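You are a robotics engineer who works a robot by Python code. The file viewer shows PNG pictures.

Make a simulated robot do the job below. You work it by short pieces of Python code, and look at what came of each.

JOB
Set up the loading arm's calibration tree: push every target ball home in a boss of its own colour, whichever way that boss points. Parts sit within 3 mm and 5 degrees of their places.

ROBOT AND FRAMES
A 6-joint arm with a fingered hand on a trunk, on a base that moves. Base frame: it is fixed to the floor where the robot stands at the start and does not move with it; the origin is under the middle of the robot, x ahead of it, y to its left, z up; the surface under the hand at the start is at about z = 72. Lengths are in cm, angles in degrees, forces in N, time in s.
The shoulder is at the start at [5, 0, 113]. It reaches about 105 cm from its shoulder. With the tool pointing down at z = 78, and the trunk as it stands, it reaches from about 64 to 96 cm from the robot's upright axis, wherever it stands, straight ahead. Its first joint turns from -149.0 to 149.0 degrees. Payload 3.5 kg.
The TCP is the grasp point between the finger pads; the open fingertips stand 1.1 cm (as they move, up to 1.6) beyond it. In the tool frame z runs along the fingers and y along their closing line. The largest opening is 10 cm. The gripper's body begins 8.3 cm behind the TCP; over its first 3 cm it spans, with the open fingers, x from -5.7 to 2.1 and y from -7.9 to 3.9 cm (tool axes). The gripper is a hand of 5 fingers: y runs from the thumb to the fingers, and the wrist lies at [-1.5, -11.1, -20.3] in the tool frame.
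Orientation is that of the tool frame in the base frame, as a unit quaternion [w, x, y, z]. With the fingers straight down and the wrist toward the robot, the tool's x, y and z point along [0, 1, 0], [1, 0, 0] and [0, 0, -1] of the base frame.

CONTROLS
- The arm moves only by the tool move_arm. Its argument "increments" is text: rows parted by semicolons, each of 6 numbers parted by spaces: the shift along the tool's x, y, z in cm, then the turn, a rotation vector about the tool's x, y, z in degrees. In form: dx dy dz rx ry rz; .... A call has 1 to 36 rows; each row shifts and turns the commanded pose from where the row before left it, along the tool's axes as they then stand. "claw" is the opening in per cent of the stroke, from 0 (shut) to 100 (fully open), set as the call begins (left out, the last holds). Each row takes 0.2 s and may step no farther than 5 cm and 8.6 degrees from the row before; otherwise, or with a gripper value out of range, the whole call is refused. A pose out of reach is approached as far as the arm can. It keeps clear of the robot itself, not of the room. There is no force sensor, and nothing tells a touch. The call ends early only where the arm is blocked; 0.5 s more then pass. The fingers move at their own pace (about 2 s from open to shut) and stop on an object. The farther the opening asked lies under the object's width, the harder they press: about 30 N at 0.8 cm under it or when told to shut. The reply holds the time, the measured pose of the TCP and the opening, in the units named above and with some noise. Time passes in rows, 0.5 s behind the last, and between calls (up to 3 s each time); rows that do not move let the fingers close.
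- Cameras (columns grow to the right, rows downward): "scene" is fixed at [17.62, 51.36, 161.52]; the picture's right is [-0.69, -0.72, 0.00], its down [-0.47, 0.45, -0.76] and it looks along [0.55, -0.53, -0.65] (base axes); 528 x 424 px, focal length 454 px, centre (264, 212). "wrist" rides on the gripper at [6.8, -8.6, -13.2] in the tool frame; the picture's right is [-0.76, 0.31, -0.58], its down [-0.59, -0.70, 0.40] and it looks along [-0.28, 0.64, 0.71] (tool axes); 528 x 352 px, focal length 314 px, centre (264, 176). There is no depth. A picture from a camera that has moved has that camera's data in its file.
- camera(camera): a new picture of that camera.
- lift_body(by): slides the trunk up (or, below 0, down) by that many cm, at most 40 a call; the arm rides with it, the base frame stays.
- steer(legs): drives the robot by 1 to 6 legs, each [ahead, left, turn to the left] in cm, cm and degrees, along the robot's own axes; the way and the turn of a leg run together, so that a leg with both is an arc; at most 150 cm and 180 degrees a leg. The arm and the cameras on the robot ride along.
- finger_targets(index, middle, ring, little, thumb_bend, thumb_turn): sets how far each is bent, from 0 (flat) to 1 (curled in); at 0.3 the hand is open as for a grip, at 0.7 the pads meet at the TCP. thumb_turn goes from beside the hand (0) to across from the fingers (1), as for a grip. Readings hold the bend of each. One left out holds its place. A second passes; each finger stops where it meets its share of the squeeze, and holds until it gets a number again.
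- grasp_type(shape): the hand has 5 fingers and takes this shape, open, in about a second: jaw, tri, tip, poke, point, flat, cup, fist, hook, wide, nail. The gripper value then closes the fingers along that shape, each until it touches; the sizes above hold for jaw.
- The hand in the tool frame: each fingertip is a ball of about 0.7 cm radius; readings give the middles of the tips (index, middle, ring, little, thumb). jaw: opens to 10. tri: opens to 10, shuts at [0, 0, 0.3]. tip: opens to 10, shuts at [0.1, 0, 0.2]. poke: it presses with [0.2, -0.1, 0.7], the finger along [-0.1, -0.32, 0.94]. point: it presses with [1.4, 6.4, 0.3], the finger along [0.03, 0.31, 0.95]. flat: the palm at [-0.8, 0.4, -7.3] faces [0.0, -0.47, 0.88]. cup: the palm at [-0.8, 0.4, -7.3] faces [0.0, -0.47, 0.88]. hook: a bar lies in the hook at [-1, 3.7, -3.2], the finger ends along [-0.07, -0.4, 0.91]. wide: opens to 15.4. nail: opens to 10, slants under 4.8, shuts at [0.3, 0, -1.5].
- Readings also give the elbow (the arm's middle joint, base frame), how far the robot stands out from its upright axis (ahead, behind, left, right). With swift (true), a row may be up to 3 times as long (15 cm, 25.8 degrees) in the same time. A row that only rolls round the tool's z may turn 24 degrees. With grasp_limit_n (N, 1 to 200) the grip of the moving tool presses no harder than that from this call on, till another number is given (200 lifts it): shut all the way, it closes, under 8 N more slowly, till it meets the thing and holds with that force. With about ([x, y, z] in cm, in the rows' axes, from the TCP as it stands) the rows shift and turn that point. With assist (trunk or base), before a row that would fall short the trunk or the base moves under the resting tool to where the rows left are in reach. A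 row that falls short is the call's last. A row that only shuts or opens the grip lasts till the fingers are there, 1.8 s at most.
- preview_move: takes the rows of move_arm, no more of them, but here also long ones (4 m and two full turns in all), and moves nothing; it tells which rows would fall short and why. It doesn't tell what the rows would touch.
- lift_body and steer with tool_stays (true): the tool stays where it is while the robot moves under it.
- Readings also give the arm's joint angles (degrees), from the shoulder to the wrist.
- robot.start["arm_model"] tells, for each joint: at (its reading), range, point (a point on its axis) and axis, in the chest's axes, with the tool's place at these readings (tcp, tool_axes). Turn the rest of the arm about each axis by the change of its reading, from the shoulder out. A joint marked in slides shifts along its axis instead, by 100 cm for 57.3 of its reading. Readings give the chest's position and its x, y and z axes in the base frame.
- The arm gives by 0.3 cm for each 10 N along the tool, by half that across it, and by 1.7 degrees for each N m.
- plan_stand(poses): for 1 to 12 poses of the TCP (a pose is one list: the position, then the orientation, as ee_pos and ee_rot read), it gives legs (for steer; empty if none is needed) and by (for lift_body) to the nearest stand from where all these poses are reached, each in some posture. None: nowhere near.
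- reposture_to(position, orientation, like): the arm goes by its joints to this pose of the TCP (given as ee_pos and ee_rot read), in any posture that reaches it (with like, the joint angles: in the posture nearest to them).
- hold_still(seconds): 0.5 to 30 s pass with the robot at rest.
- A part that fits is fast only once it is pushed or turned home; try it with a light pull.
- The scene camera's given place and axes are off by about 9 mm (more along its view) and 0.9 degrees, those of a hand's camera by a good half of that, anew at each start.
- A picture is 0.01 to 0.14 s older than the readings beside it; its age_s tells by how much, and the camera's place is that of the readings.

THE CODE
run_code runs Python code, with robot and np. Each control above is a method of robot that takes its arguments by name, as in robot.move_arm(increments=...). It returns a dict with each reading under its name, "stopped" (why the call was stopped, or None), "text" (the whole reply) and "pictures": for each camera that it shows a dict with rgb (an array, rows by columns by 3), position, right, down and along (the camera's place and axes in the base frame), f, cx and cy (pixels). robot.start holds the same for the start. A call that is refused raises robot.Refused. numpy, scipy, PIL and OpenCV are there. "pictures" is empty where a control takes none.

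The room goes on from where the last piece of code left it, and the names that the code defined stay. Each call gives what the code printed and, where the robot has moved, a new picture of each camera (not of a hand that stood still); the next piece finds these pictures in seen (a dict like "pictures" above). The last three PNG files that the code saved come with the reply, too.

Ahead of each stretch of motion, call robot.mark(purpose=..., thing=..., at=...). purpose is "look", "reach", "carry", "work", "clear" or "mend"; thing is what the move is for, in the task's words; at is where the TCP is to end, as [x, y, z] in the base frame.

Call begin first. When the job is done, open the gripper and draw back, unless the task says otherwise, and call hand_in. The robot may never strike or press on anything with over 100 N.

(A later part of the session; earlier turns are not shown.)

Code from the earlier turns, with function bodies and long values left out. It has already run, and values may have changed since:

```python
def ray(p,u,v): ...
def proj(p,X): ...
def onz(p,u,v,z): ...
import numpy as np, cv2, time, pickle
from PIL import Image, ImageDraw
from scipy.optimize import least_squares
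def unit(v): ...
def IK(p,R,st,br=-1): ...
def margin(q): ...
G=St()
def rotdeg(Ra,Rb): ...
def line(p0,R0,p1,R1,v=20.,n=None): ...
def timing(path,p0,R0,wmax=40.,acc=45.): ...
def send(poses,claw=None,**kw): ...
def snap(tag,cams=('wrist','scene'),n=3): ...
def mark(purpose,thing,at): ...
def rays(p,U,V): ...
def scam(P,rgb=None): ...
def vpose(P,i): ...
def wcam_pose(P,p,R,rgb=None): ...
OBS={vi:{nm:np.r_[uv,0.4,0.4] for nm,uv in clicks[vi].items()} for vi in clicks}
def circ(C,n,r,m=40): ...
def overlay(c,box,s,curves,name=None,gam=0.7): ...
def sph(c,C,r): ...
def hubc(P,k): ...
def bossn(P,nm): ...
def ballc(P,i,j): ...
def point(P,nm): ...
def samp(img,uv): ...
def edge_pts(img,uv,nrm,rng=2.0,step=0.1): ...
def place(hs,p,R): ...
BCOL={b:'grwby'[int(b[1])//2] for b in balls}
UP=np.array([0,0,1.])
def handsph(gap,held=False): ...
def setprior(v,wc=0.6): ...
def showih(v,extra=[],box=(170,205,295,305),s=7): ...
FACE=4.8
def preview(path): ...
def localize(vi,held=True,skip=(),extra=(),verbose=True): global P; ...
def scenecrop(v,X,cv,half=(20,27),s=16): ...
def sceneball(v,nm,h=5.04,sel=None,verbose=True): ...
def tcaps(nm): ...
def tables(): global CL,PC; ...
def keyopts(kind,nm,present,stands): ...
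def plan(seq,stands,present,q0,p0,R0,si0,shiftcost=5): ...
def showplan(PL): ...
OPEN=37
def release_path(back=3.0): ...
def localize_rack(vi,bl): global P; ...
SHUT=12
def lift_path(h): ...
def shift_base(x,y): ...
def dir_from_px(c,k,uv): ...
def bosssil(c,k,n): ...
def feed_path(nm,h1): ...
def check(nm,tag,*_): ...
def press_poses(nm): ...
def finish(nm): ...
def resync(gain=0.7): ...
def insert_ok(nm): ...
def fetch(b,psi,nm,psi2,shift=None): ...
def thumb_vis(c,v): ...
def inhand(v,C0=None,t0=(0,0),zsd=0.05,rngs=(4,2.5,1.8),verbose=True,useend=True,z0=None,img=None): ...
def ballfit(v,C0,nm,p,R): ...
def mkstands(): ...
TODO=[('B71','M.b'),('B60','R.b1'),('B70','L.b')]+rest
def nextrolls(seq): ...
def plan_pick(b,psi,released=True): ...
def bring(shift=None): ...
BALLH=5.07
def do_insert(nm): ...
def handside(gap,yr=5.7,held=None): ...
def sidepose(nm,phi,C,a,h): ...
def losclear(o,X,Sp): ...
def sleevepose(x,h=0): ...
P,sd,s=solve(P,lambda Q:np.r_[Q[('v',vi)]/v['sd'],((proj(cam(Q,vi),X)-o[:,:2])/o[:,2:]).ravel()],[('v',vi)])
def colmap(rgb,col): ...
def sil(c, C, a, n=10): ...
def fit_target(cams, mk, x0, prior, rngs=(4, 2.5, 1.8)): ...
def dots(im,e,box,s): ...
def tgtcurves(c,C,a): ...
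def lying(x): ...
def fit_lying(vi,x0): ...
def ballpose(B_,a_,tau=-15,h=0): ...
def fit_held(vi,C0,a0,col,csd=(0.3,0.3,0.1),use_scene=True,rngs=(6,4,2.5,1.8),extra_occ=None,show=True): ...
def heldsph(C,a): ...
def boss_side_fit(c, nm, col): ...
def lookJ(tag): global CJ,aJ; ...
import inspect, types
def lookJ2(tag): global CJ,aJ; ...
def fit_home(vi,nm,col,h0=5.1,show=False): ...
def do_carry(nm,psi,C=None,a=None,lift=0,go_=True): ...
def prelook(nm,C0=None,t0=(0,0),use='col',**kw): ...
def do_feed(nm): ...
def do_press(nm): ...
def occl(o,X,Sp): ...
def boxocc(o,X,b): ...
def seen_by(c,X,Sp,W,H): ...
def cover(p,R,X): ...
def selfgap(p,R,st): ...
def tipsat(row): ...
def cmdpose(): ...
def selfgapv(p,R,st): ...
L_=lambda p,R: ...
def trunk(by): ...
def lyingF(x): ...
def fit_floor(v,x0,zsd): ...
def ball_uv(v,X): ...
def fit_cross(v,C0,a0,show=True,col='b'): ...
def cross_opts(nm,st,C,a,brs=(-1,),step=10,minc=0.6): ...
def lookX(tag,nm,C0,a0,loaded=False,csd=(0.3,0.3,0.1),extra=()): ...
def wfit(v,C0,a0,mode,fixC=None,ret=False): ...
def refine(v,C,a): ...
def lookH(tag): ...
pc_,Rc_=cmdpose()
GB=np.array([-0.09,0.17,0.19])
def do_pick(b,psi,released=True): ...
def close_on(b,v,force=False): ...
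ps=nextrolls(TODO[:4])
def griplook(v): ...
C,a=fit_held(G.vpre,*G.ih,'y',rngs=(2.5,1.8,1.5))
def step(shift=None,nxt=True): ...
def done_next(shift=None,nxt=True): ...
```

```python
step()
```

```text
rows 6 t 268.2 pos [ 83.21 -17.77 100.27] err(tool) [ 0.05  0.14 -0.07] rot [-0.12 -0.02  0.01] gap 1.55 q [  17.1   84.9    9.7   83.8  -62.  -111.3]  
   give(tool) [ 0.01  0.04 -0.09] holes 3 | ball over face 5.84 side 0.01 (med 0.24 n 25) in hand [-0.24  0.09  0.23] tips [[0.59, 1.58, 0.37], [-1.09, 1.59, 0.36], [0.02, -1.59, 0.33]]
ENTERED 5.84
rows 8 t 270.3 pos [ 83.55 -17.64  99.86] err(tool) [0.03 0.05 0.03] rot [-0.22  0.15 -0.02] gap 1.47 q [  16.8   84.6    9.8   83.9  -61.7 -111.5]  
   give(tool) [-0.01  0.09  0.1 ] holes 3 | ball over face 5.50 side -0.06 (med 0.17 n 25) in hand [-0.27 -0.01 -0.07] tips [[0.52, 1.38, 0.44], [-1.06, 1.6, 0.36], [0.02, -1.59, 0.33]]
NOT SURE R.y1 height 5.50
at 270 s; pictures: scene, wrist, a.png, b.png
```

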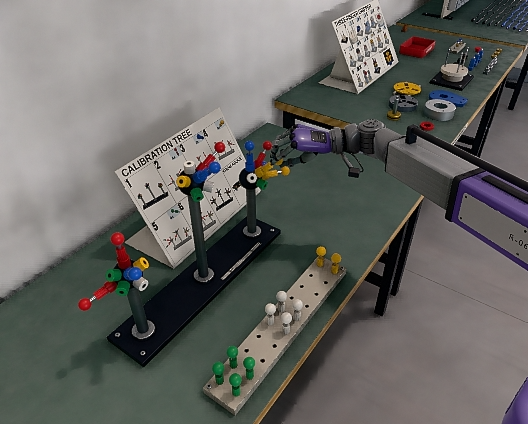

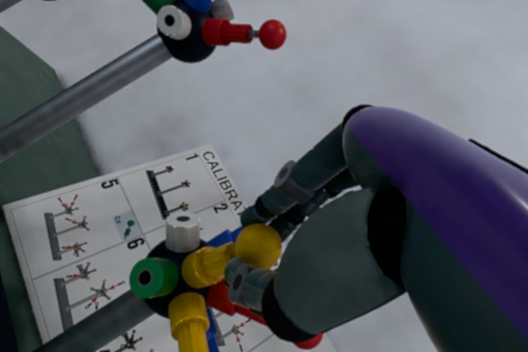

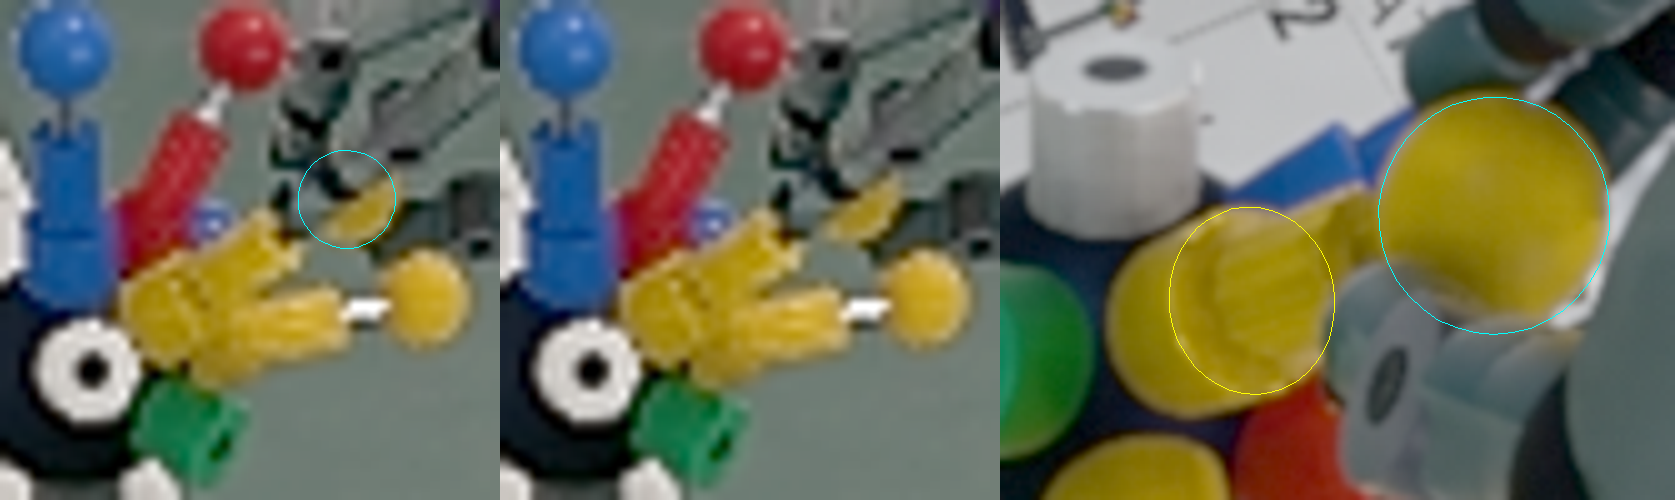

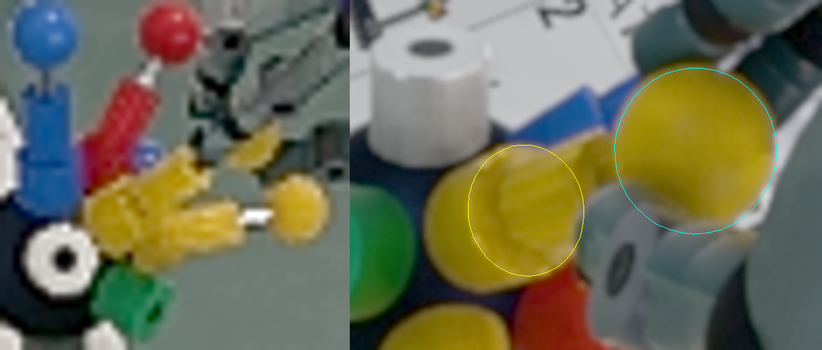

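```python
def check(nm,tag,*_):
    v=snap(tag+' '+nm); setprior(v,0.3); vi=len(G.views)-1; v['loaded']=True
    v['sd']=np.array([.12,.12,.2,.25,.25,.25]); p,R=localize(vi,skip=[nm],verbose=False); nh=len(OBS[vi]); OBS.pop(vi)
    vp=G.views[G.vpre]; pp,Rp=vpose(P,G.vpre); defl=v['Rc'].T@((p-v['pc'])-(pp-vp['pc']))
    x,C2,m,k=ballfit(v,None,nm,p,R); P.pop(('v',vi)); G.last=dict(give=defl,h=x[0],C=C2,med=m)
    print('  ',tag,'give(tool)',defl,'holes',nh,'| ball over face %.2f side %.2f (med %.2f n %d) in hand'%(x[0],x[1],m,k),C2,'tips',G.tips[[0,1,4]].tolist())
    n=bossn(P,nm); c=wcam_pose(P,p,R,v['wrist']['rgb']); F=hubc(P,nm[0])+n*FACE
    i1=np.array(scenecrop(v,F+n*2,tgtcurves(scam(P),F+n*BALLH,-n)[:1],half=(25,25),s=10))
    i2=np.array(overlay(c,(160,205,295,305),5,tgtcurves(c,p+R@C2,-n)[:1]+[(circ(F,n,1.2),'yellow')],gam=0.55))
    Image.fromarray(np.concatenate([i1,i2],1)).save('a.png')
    return v,x[0]
def push(nm,over=0.62):
    # from the last check: go on until the ball would be 'over' past home
    n=bossn(P,nm); L=G.last; d=L['h']+L['give'][2]-BALLH+over; pb=G.pc-n*d
    poses=timing(line(G.pc,G.Rc,pb,G.Rc,v=3),G.pc,G.Rc)+[(pb,G.Rc)]
    assert min(margin(IK(p,R,G.stand)).min() for p,R in poses)>0.2
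    r=send(poses); assert not r['stopped']; return check(nm,'push')[1]
def pull(nm,past=0.27):
    n=bossn(P,nm); L=G.last; d=-L['give'][2]+past; pb=G.pc+n*d
    r=send([((G.pc+pb)/2,G.Rc),(pb,G.Rc)]); h0=L['h']; h=check(nm,'pull')[1]
    Image.open('a.png').crop((500,0,1675,500)).resize((822,350),Image.LANCZOS).save('b.png')
    ok=4.9<h<5.2 and h-h0<0.15; print('HOME' if ok else 'NOT SURE',nm,'height %.2f (pushed %.2f) drew back %.2f'%(h,h0,d)); return ok
G.last=dict(give=np.array([-0.01,0.09,0.05]),h=5.50)
mark('work','push the yellow target ball home again and try it',G.pc-bossn(P,'R.y1')*0.45)
push('R.y1')
```

```text
rows 4 t 271.7 pos [ 84.   -17.45  99.43] err(tool) [-0.04  0.03 -0.42] rot [-0.28  0.02 -0.02] gap 1.51 q [  16.6   84.1   10.1   84.3  -61.4 -112.1]  
   push give(tool) [ 0.01 -0.03 -0.42] holes 3 | ball over face 5.04 side -0.04 (med 0.17 n 26) in hand [-0.28  0.12 -0.18] tips [[0.52, 1.38, 0.44], [-1.06, 1.6, 0.36], [0.05, -1.55, 0.21]]
at 272 s; pictures: scene, wrist, a.png
```

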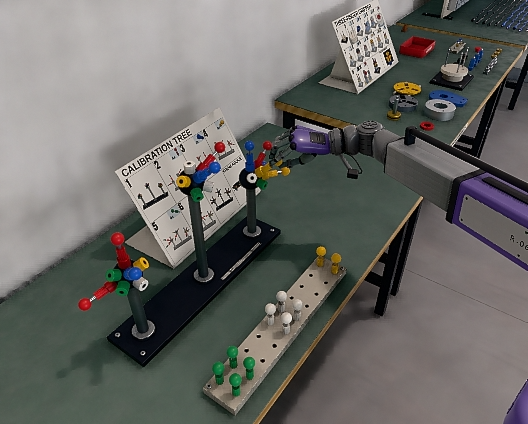

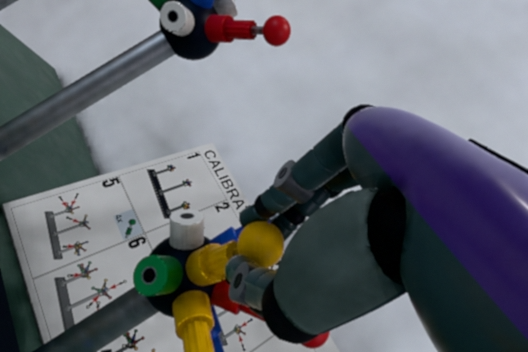

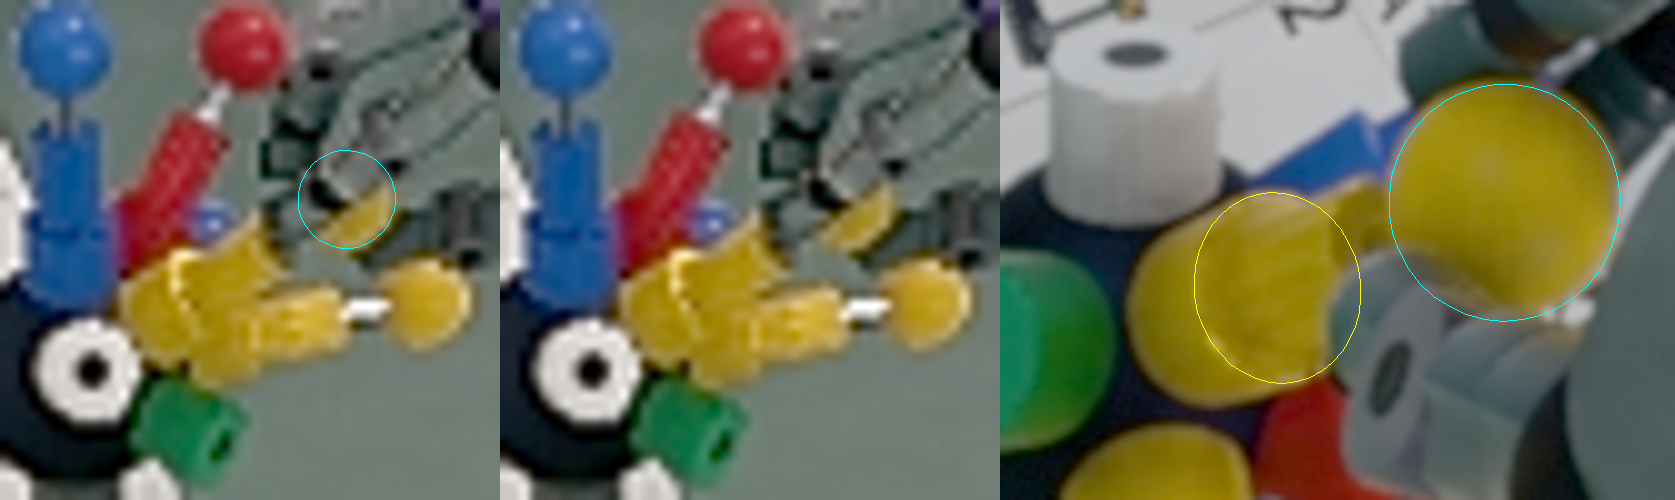

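```python
if pull('R.y1',0.24): done_next()
```

```text
rows 2 t 272.5 pos [ 83.93 -17.36  99.4 ] err(tool) [0.09 0.05 0.25] rot [0.01 0.05 0.01] gap 1.5 q [  16.6   84.4   10.    84.   -61.5 -111.8]  
   pull give(tool) [0.05 0.05 0.09] holes 3 | ball over face 5.06 side -0.02 (med 0.28 n 27) in hand [-0.31  0.05 -0.06] tips [[0.52, 1.38, 0.44], [-1.06, 1.6, 0.36], [0.07, -1.72, 0.28]]
HOME R.y1 height 5.06 (pushed 5.04) drew back 0.66
cmd drift [ 0.01  0.03 -0.01] 0.07
B91 L.y [-55, -50, -50, -80, -45, -80, -35, -90]
transit len 26 (direct 24) rot 49 (direct 49) clear [1.7 2.3 2.7 3.  3.3 3.8 4.4 5.1 5.9 7.2 6.4 4.7 3.3 2. ] min 1.7 margin [127.6  42.1  11.4  80.9  39.3  61.6] bend max -63
pick B91 q [ 13.3  77.6   7.8  38.  -73.4 -88.7] clear at rack 1.46
rows 1 t 273.9 pos [ 83.94 -17.41  99.51] err(tool) [0.   0.08 0.15] rot [-0.25  0.05 -0.06] gap 3.53 q [  16.7   84.4   10.    84.1  -61.5 -111.8]  
rows 12 t 276.8 pos [ 67.82 -17.64  79.27] err(tool) [0.03 0.04 0.16] rot [0.25 0.06 0.26] gap 3.53 q [ 13.1  77.8   7.7  37.8 -73.4 -88.1]  
ball in open hand [-0.06  0.19  0.13] med 0.37 n 23 by readings [-0.13  0.18  0.11]
rows 2 t 278.4 pos [ 67.77 -17.68  79.31] err(tool) [ 0.03 -0.04  0.18] rot [0.25 0.06 0.26] gap 0.85 q [ 13.1  77.8   7.7  37.8 -73.3 -88.1]  
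tips [[0.66, 0.4, 0.08], [-1.25, 2.15, 0.45], [0.15, -0.71, 0.01]]
ball by readings [-0.17  0.18  0.14]
in hand C [-0.17  0.42  0.23] tilt deg [-1.07 -5.04] tip [-0.29 -0.13  6.5 ] bias -0.04 med 0.36 n 12/30
GRIP BAD
at 278 s; pictures: scene, wrist, a.png, b.png, c.png
```

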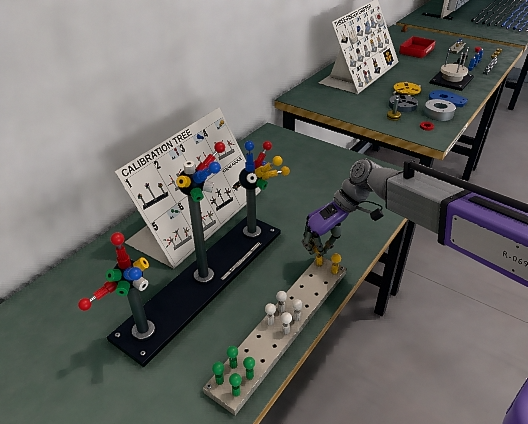

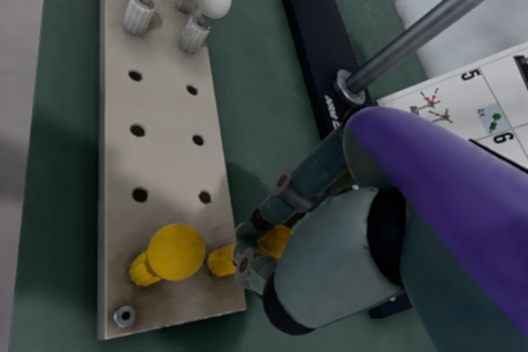

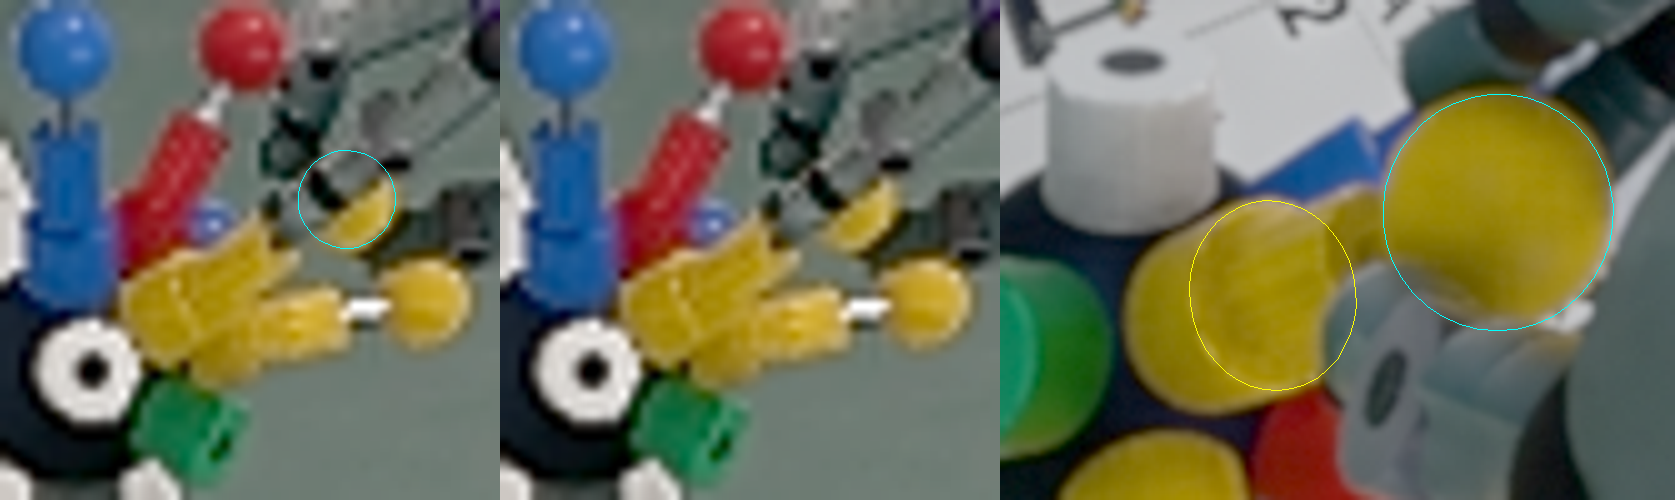

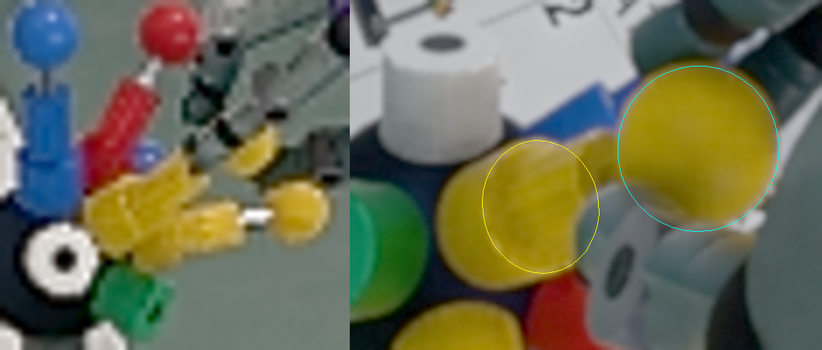

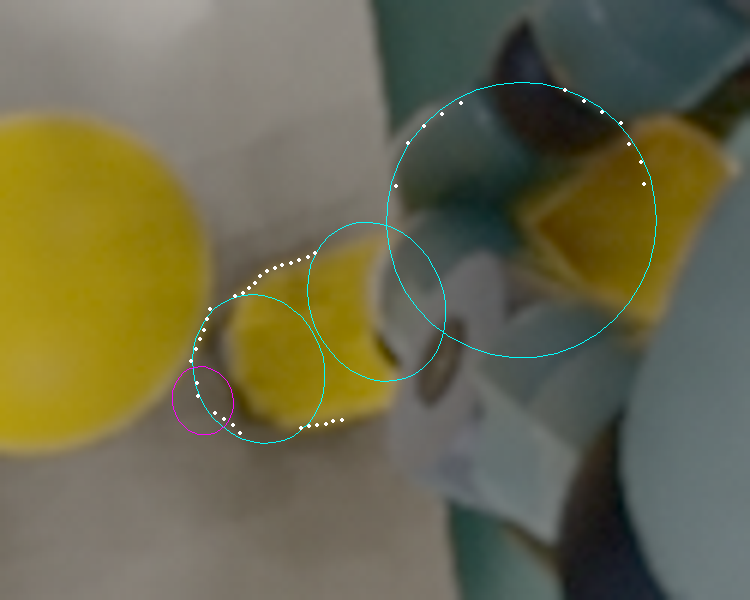

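```python
v=snap('bad B91',n=4); setprior(v,0.3); p,R=v['prior']; c=wcam_pose(P,p,R,v['wrist']['rgb']); X=point(P,'B91')
i1=overlay(c,(170,205,310,305),6,tgtcurves(c,X,-UP)+[(circ(X-UP*5.2,UP,0.45),'red')],gam=0.55)
vo=G.vopen; co=wcam_pose(P,*vo['prior'],vo['wrist']['rgb']); i0=overlay(co,(170,205,310,305),6,tgtcurves(co,X,-UP),gam=0.55)
Image.fromarray(np.concatenate([i0,i1],1)).save('a.png')
scenecrop(v,X-UP*2,tgtcurves(scam(P),X,-UP),half=(22,22),s=16).save('b.png'); print(G.tips,vo['tips'])
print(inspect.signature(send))
```

```text
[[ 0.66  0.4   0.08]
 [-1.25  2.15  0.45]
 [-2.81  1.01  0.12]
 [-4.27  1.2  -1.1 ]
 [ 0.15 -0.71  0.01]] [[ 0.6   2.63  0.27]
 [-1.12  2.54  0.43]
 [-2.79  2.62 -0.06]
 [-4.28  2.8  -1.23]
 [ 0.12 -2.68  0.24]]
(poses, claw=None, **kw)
at 278 s; pictures: a.png, b.png
```

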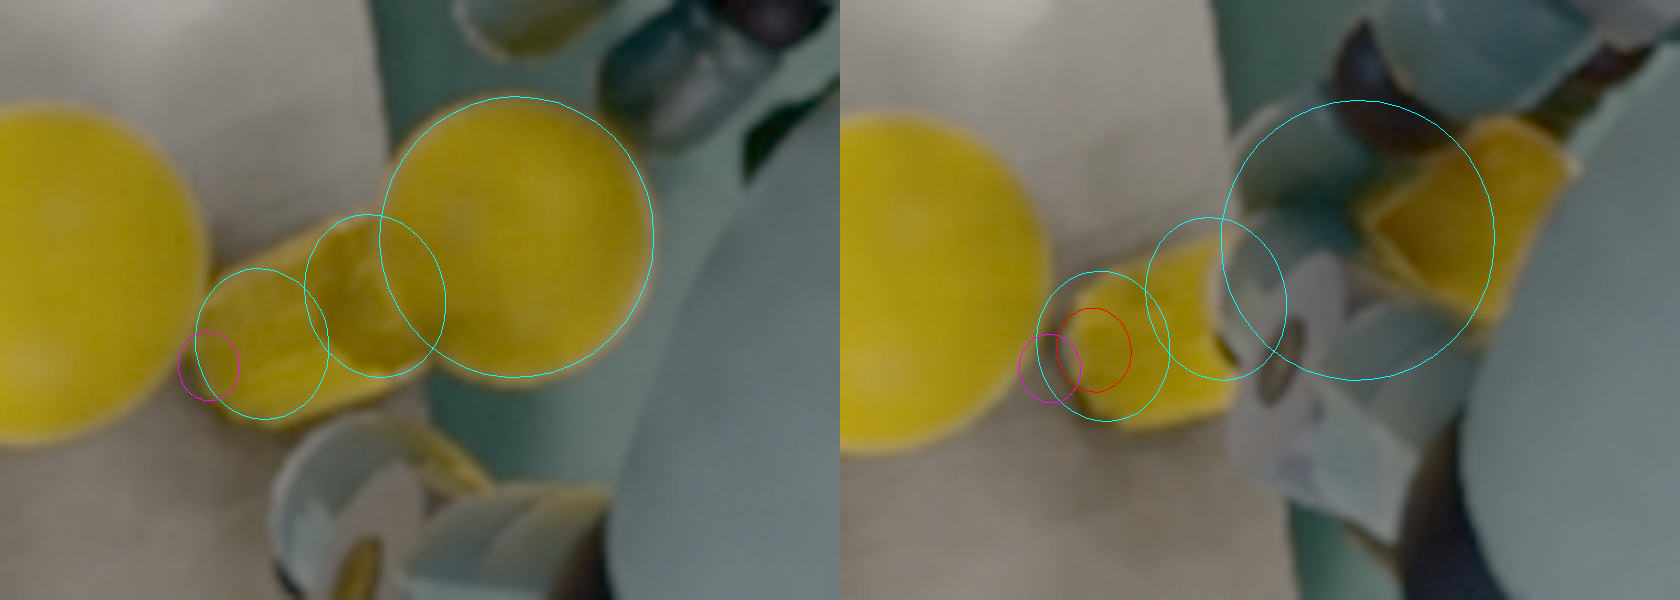

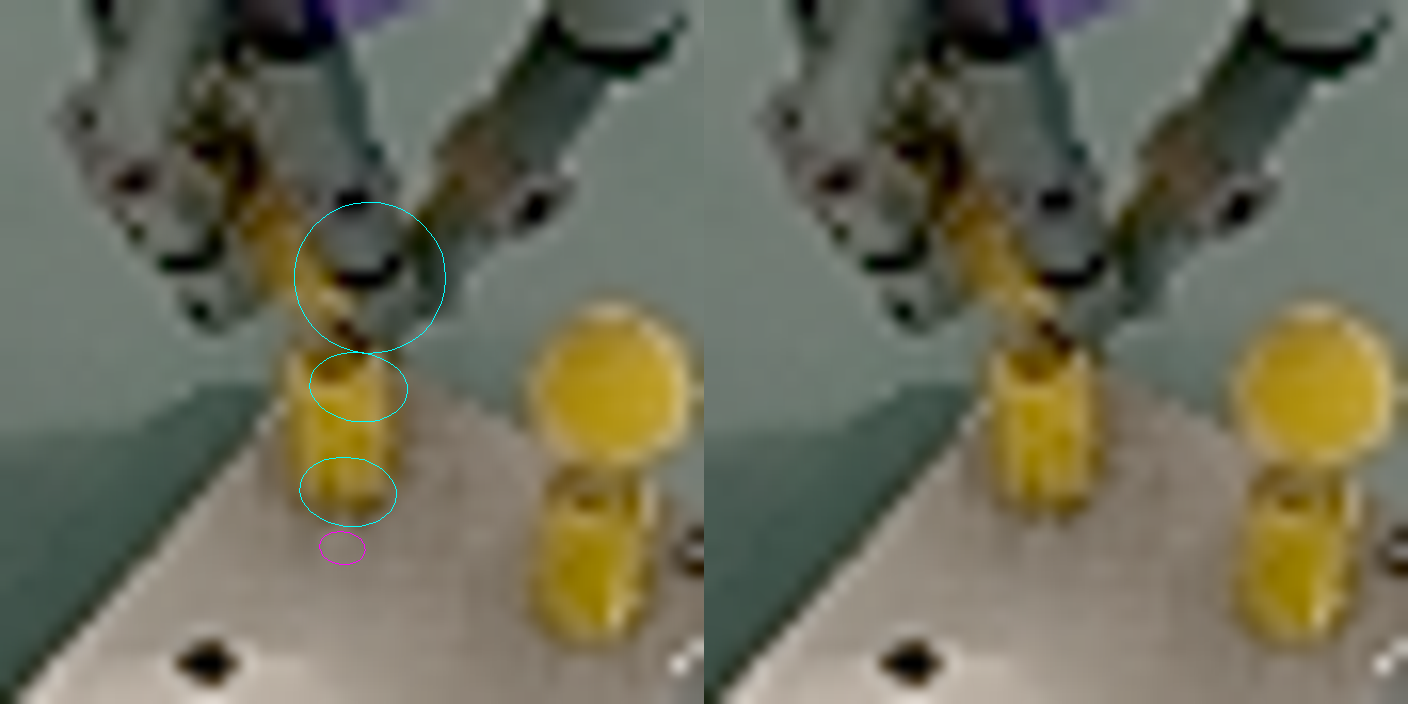

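```python
mark('mend','yellow target ball, gripped askew',G.pc)
r=send([(G.pc,G.Rc)],claw=OPEN); v=snap('open B91',n=4); setprior(v,0.3); G.vopen=v
def openfit(b,v,show=True):
    col=BCOL[b]; p,R=v['prior']; Xr=R.T@(point(P,b)-p)
    img=v['wrist']['rgb'] if col=='w' else colmap(v['wrist']['rgb'],col)
    c=wcam_pose(P,np.zeros(3),np.eye(3),img); L=np.linalg.norm(Xr-c['position']); X=Xr.copy()
    for rng in(5,2.5,1.8):
        uv=proj(c,sph(c,X,1.22))[:-1]; u0=proj(c,X); nn=unit(uv-u0); e,g=edge_pts(img,uv,nn,rng)
        us=proj(c,X+np.array([0,0,3.])); ok=(g>4)&(nn@unit(us-u0)<0.72); w=np.sqrt(np.minimum(g,25)/25)
        s=least_squares(lambda x:np.r_[(((uv+x[:2]+nn*x[2]-e)*nn).sum(1)*w)[ok],x[2]*0.5],np.zeros(3),loss='soft_l1',f_scale=0.3)
        d=unit(ray(c,*(u0+s.x[:2]))); X=c['position']+d*((Xr-c['position'])@d)
    m=np.median(np.abs(s.fun)); print('ball in open hand',X,'med %.2f n %d bias %.2f'%(m,ok.sum(),s.x[2]),'by readings',Xr)
    if show:
        c=wcam_pose(P,np.zeros(3),np.eye(3),v['wrist']['rgb']); box=(170,205,295,305); dots(overlay(c,box,6,tgtcurves(c,X,np.array([0,0,1.])),gam=0.55),e[ok],box,6).save('c.png')
    return X,Xr,m
openfit('B91',v)
for w_ in G.views:
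    if w_['tag'].startswith('open ') : print(w_['tag'],end=' '); openfit(w_['tag'].split()[1],w_,False)
scenecrop(v,point(P,'B91')-UP*2,tgtcurves(scam(P),point(P,'B91'),-UP),half=(22,22),s=12).save('b.png')
```

```text
rows 1 t 280.3 pos [ 67.8  -17.67  79.34] err(tool) [ 0.01 -0.01  0.15] rot [0.25 0.06 0.26] gap 3.39 q [ 13.1  77.8   7.7  37.8 -73.4 -88.1]  
ball in open hand [-0.15  0.11  0.14] med 0.14 n 30 bias 0.27 by readings [-0.17  0.13  0.12]
open B30 ball in open hand [0.   0.25 0.25] med 0.11 n 29 bias -0.41 by readings [-0.08  0.19  0.24]
open B61 ball in open hand [-0.15  0.29  0.27] med 0.08 n 30 bias 0.22 by readings [-0.18  0.24  0.29]
open B71 ball in open hand [-0.1   0.34  0.24] med 0.12 n 30 bias 0.23 by readings [-0.13  0.27  0.27]
open B60 ball in open hand [-0.09  0.37  0.25] med 0.10 n 30 bias -0.30 by readings [-0.11  0.28  0.29]
open B70 ball in open hand [-0.09  0.28  0.33] med 0.13 n 30 bias -0.32 by readings [-0.11  0.24  0.35]
open B81 ball in open hand [-0.17  0.05  0.18] med 0.06 n 30 bias 0.16 by readings [-0.1   0.09  0.19]
open B80 ball in open hand [-0.11  0.15  0.1 ] med 0.16 n 30 bias -0.25 by readings [-0.08  0.18  0.1 ]
open B91 ball in open hand [-0.12  0.15  0.13] med 0.16 n 30 bias 0.36 by readings [-0.13  0.18  0.11]
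open B91 ball in open hand [-0.15  0.11  0.14] med 0.14 n 30 bias 0.27 by readings [-0.17  0.13  0.12]
at 280 s; pictures: scene, wrist, c.png, b.png
```

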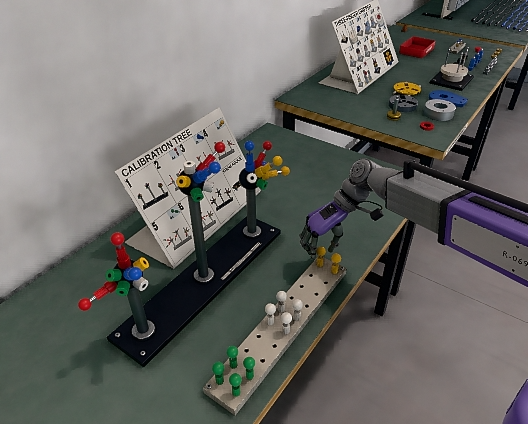

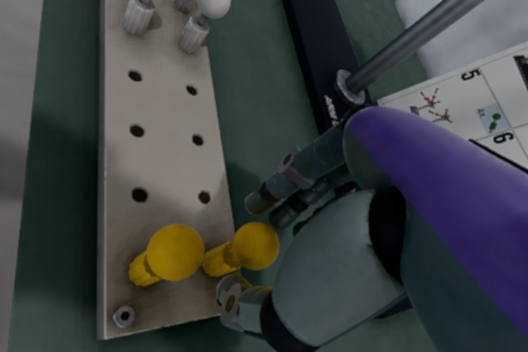

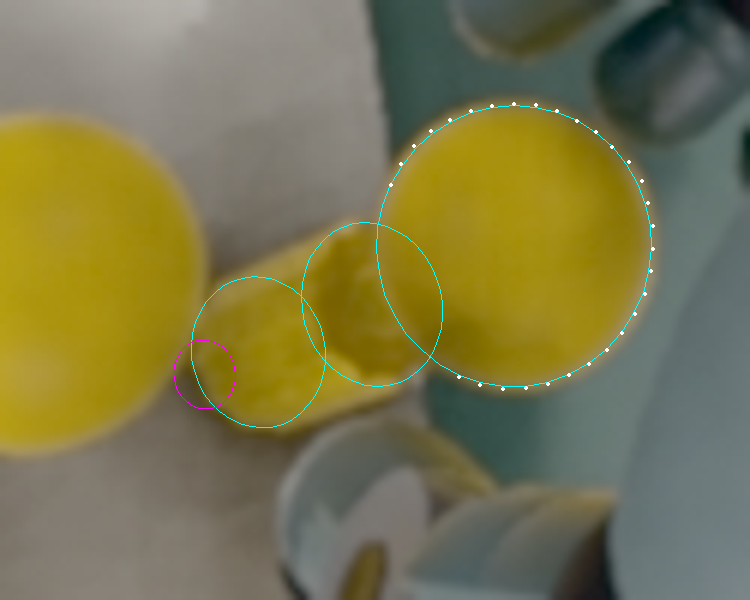

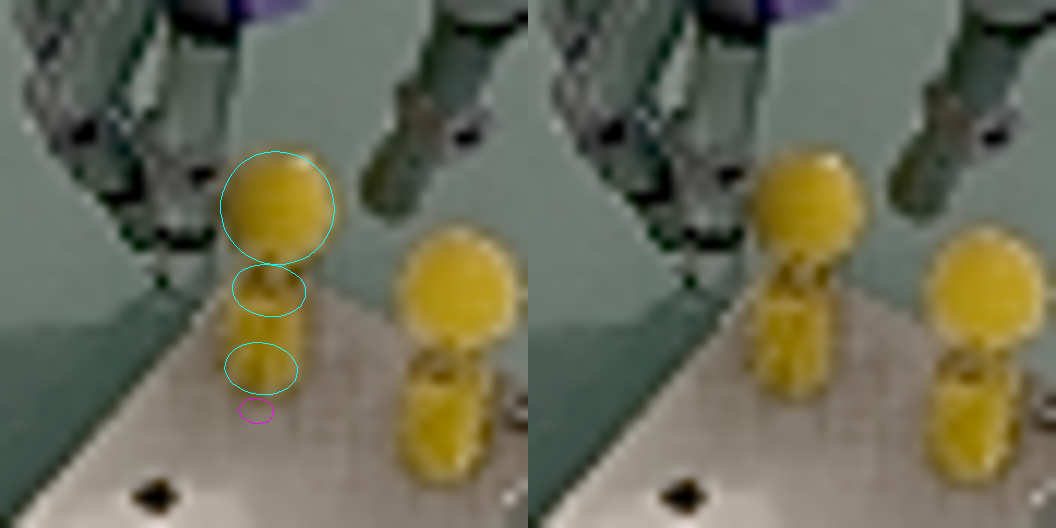

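```python
GB=np.array([-0.06,0.19,0.25])
def close_on(b,v,force=False):
    setprior(v,0.15); X,Xr,m=openfit(b,v,False); e=X-GB
    assert force or (m<0.35 and np.abs(e).max()<0.6 and np.linalg.norm(X-Xr)<0.3)
    p2=G.pc+G.Rc@e
    r=send([(p2,G.Rc),(p2,G.Rc)],claw=SHUT,grasp_limit_n=6); print('tips',G.tips[[0,1,4]].tolist())
    for k in range(2):
        if G.tips[4][1]<-2.0 or G.tips[0][1]>2.1: r=send([(p2,G.Rc)]); print('tips',G.tips[[0,1,4]].tolist())
    G.held=b; G.present.discard(b)
    v=snap('grip '+b,n=2); setprior(v,0.15); print('ball by readings',v['prior'][1].T@(point(P,b)-v['prior'][0])); return v
v=close_on('B91',v); griplook(v); print(G.tips)
```

```text
ball in open hand [-0.15  0.1   0.12] med 0.15 n 30 bias 0.24 by readings [-0.18  0.12  0.09]
rows 2 t 281.3 pos [ 67.78 -17.77  79.68] err(tool) [ 0.07 -0.02 -0.06] rot [0.25 0.06 0.26] gap 2.3 q [ 13.2  78.    7.7  37.8 -73.6 -88.1]  
tips [[0.54, 1.51, 0.35], [-1.1, 1.92, 0.26], [0.06, -1.88, 0.24]]
ball by readings [-0.08  0.25  0.38]
in hand C [-0.26 -0.02  0.22] tilt deg [1.28 1.18] tip [-0.12  0.11  6.52] bias 0.67 med 0.17 n 27/34
GRIP BAD
[[ 0.54  1.51  0.35]
 [-1.1   1.92  0.26]
 [-2.68  1.2   0.  ]
 [-4.26  1.38 -1.09]
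 [ 0.06 -1.88  0.24]]
at 281 s; pictures: scene, wrist, c.png
```

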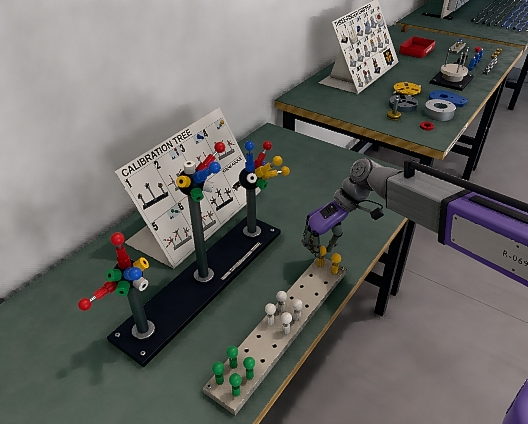

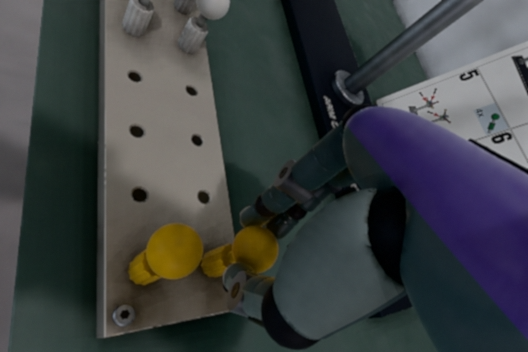

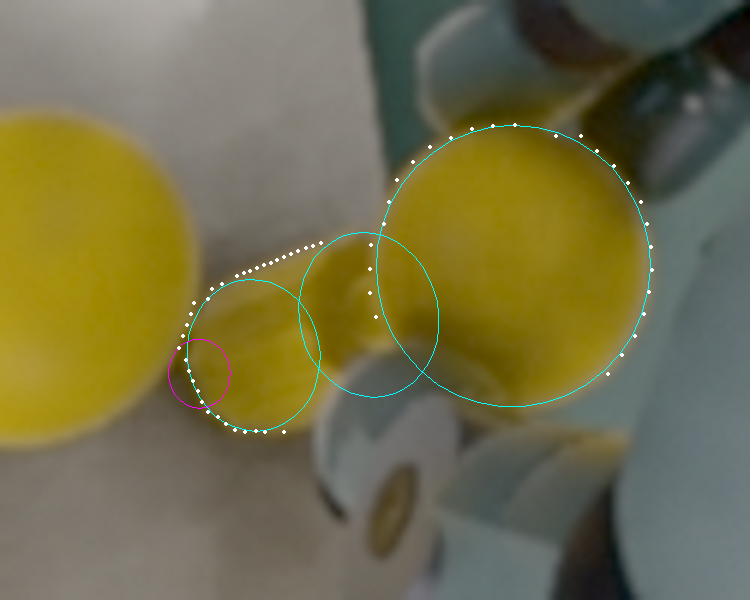

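```python
for k in range(3):
    r=robot.camera(camera='wrist'); print({k:r[k] for k in r if k in('clock','fingertips','finger_gap','bend','ee_pos')})
print(r['text'][:600])
v=snap('grip B91',n=3); setprior(v,0.15); inhand(v,C0=GB,rngs=(5,3,1.5),img=colmap(v['wrist']['rgb'],'y'))
c=wcam_pose(P,np.zeros(3),np.eye(3),v['wrist']['rgb']); showih(v,extra=[(sph(c,t,0.72),'red') for t in G.tips[[0,1,4]]],box=(190,190,320,305),s=7).save('c.png')
scenecrop(v,point(P,'B91')-UP*1,tgtcurves(scam(P),point(P,'B91'),-UP)+[(sph(scam(P),v['prior'][0]+v['prior'][1]@t,0.72),'red') for t in G.tips[[0,1,4]]],half=(18,18),s=18).save('b.png')
```

```text
{}
{}
{}
taken
in hand C [-0.25  0.01  0.22] tilt deg [1.16 0.74] tip [-0.12  0.09  6.52] bias 0.31 med 0.19 n 26/32
at 281 s; pictures: c.png, b.png
```

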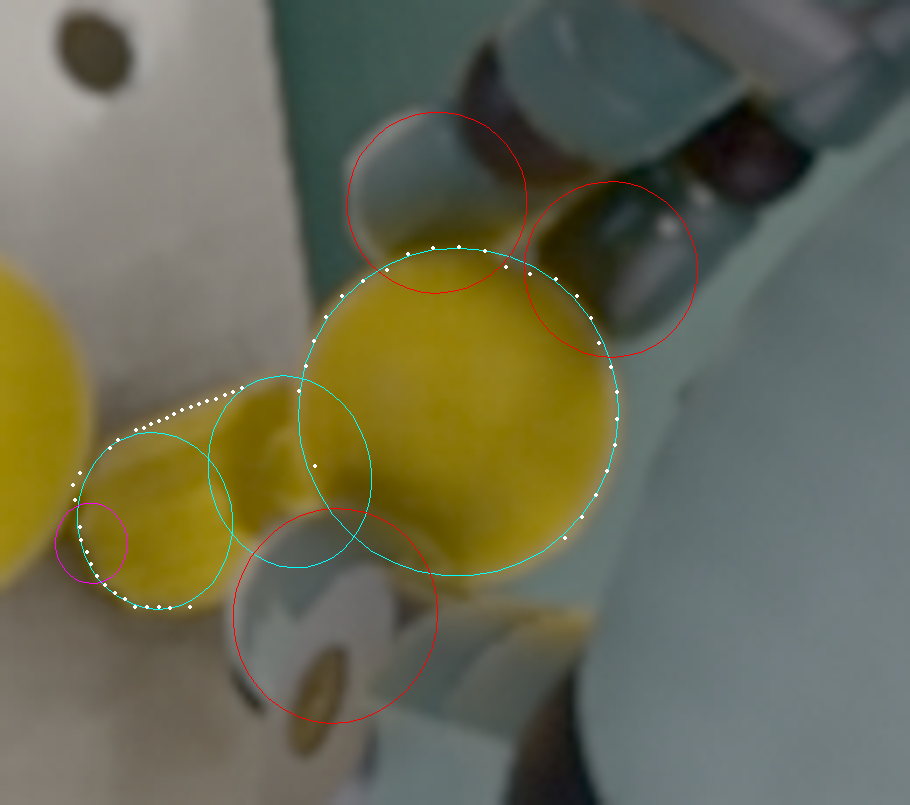

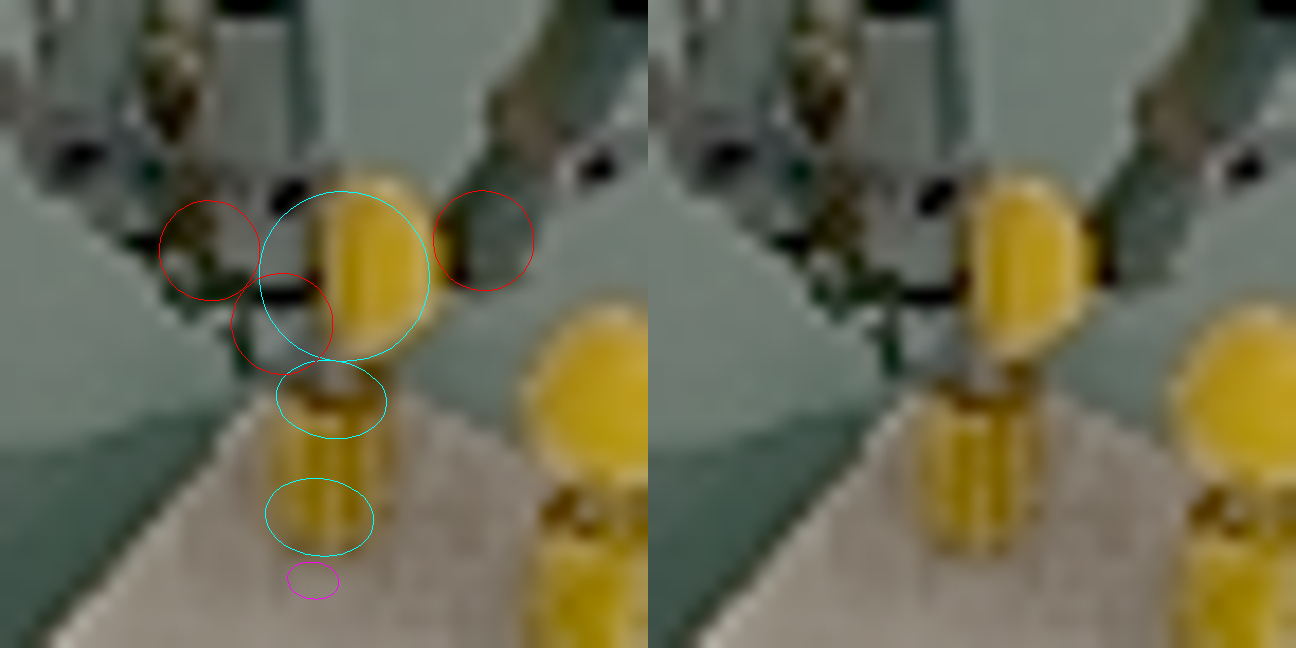

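```python
r=send([(G.pc,G.Rc)],claw=SHUT,grasp_limit_n=14); print(G.tips,r['finger_gap'])
v=snap('grip B91',n=2); setprior(v,0.15); griplook(v); print('ball by readings',v['prior'][1].T@(point(P,'B91')-v['prior'][0]))
```

```text
rows 1 t 282.0 pos [ 67.78 -17.77  79.68] err(tool) [ 0.07 -0.02 -0.06] rot [0.25 0.06 0.26] gap 1.78 q [ 13.2  78.    7.7  37.8 -73.6 -88.1]  
[[ 0.61  1.41  0.38]
 [-1.17  1.75  0.3 ]
 [-2.77  0.93  0.  ]
 [-4.29  1.23 -1.11]
 [-0.04 -1.83  0.3 ]] 1.78
in hand C [-0.28 -0.    0.22] tilt deg [1.49 1.2 ] tip [-0.11  0.13  6.52] bias 0.75 med 0.20 n 28/34
GRIP BAD
ball by readings [-0.08  0.25  0.38]
at 282 s; pictures: scene, wrist, c.png
```

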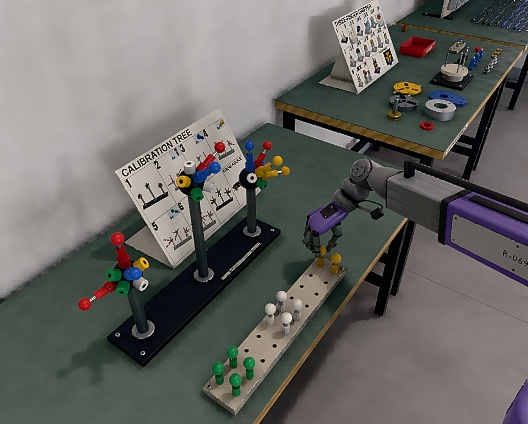

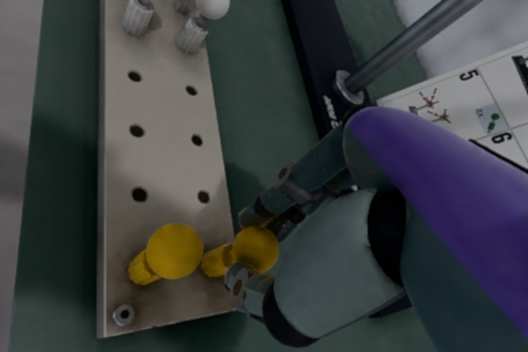

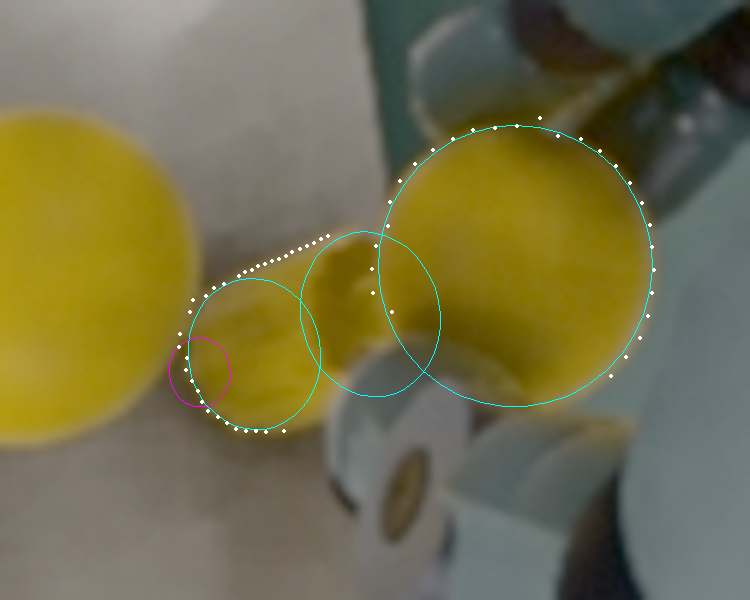

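```python
ALLB=['B%d%d'%(i,j) for i in range(10) for j in range(2)]
def hole_uv(c,X):
    u0=proj(c,X); L=np.linalg.norm(X-c['position']); rp=0.5*c['f']/L; g=c['rgb'].astype(float).mean(-1)
    if not(rp*2.2<u0[0]<528-rp*2.2 and rp*2.2<u0[1]<352-rp*2.2): return None
    for it in range(3):
        x0,y0=int(u0[0]-rp*1.9),int(u0[1]-rp*1.9); x1,y1=int(u0[0]+rp*1.9)+1,int(u0[1]+rp*1.9)+1
        if x0<0 or y0<0: return None
        yy,xx=np.mgrid[y0:y1,x0:x1]; I=g[y0:y1,x0:x1]
        if I.shape!=xx.shape: return None
        uv=np.stack([xx+PX0,yy+PX0],-1).reshape(-1,2); D=rays(c,uv[:,0],uv[:,1]); W_=c['position']+D*((X[2]-c['position'][2])/D[:,2])[:,None]
        X0=onz(c,*u0,X[2]); rr=np.linalg.norm(W_-X0,axis=1); I=I.ravel(); ring=(rr>0.65)&(rr<0.9)
        if ring.sum()<8: return None
        A_=np.c_[np.ones(ring.sum()),(W_-X0)[ring,:2]]; co=np.linalg.lstsq(A_,I[ring],rcond=None)[0]; bg=np.c_[np.ones(len(I)),(W_-X0)[:,:2]]@co
        w=np.clip((1-I/bg-0.15)/0.3,0,1)*(rr<0.7)
        if w.sum()<5: return None
        Xc=(W_*w[:,None]).sum(0)/w.sum(); u0=proj(c,Xc)
    area=w.sum()/max((rr<0.7).sum(),1)*0.49
    if np.std(I[ring]-bg[ring])>0.09*co[0] or not 0.1<area<0.32: return None
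    return u0
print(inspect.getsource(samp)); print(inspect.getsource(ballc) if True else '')
PX0=0.5
def rack_obs(v,ztop):
    c=wcam_pose(P,*v['prior'],v['wrist']['rgb']); o={}
    Sp=place(handsph(v['gap']),*v['prior'])[:42]
    for b in ALLB:
        X=point(P,b).copy(); X[2]=ztop
        if (X-c['position'])@c['along']<5 or np.linalg.norm(X-c['position'])>36 or losclear(c['position'],X,Sp)<0.8: continue
        u=hole_uv(c,X)
        if u is not None and np.linalg.norm(u-proj(c,X))<7: o[b]=u
    return o
RV=[w_ for w_ in G.views if w_['tag'].startswith(('open B','grip B'))]
for w_ in RV:
    setprior(w_,0.15); w_['ro']=rack_obs(w_,74.0); c=wcam_pose(P,*w_['prior'],w_['wrist']['rgb'])
    print(w_['tag'],{b:(u-proj(c,np.r_[point(P,b)[:2],74.0])).round(1).tolist() for b,u in w_['ro'].items()})
```

```text
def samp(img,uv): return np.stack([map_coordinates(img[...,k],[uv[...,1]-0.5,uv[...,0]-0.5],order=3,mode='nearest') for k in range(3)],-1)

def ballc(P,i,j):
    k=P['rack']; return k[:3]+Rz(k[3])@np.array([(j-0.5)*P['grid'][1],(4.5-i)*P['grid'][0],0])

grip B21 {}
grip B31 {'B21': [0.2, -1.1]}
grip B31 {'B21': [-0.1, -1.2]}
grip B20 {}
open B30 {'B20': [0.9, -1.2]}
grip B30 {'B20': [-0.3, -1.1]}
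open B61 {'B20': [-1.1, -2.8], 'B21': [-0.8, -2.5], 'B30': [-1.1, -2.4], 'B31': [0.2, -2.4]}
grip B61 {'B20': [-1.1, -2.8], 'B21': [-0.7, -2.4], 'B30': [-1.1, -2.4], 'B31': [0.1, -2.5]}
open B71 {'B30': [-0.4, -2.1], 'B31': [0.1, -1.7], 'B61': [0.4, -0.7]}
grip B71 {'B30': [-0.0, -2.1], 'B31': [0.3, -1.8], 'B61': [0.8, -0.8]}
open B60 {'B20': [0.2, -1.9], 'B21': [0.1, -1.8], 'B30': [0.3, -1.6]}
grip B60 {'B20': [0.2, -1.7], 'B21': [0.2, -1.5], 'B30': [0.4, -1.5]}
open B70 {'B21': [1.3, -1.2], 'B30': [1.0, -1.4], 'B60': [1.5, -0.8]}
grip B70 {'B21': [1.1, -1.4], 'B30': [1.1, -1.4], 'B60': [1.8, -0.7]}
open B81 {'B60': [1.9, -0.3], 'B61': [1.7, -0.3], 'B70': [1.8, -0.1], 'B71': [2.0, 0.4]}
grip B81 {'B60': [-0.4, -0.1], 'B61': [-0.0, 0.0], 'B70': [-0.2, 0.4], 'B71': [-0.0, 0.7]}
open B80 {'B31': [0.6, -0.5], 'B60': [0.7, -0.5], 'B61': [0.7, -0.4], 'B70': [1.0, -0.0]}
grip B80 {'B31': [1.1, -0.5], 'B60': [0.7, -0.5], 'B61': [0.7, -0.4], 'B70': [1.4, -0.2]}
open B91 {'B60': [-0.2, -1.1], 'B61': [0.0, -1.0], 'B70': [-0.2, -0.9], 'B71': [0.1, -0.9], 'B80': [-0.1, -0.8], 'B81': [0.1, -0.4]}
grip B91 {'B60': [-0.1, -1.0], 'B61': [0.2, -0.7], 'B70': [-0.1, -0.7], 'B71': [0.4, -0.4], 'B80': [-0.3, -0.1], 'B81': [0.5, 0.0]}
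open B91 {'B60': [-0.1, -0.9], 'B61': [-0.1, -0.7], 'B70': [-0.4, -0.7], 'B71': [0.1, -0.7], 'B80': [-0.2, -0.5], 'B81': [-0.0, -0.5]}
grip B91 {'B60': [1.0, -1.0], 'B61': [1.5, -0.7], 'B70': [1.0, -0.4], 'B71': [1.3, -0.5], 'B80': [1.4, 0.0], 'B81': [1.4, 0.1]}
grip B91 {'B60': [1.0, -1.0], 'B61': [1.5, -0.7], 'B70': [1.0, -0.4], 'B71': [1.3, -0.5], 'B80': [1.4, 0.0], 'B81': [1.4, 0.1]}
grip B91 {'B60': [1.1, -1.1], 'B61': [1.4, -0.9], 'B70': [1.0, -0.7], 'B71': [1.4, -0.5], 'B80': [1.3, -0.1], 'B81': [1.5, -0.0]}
at 282 s; pictures: none, as the robot has not moved
```

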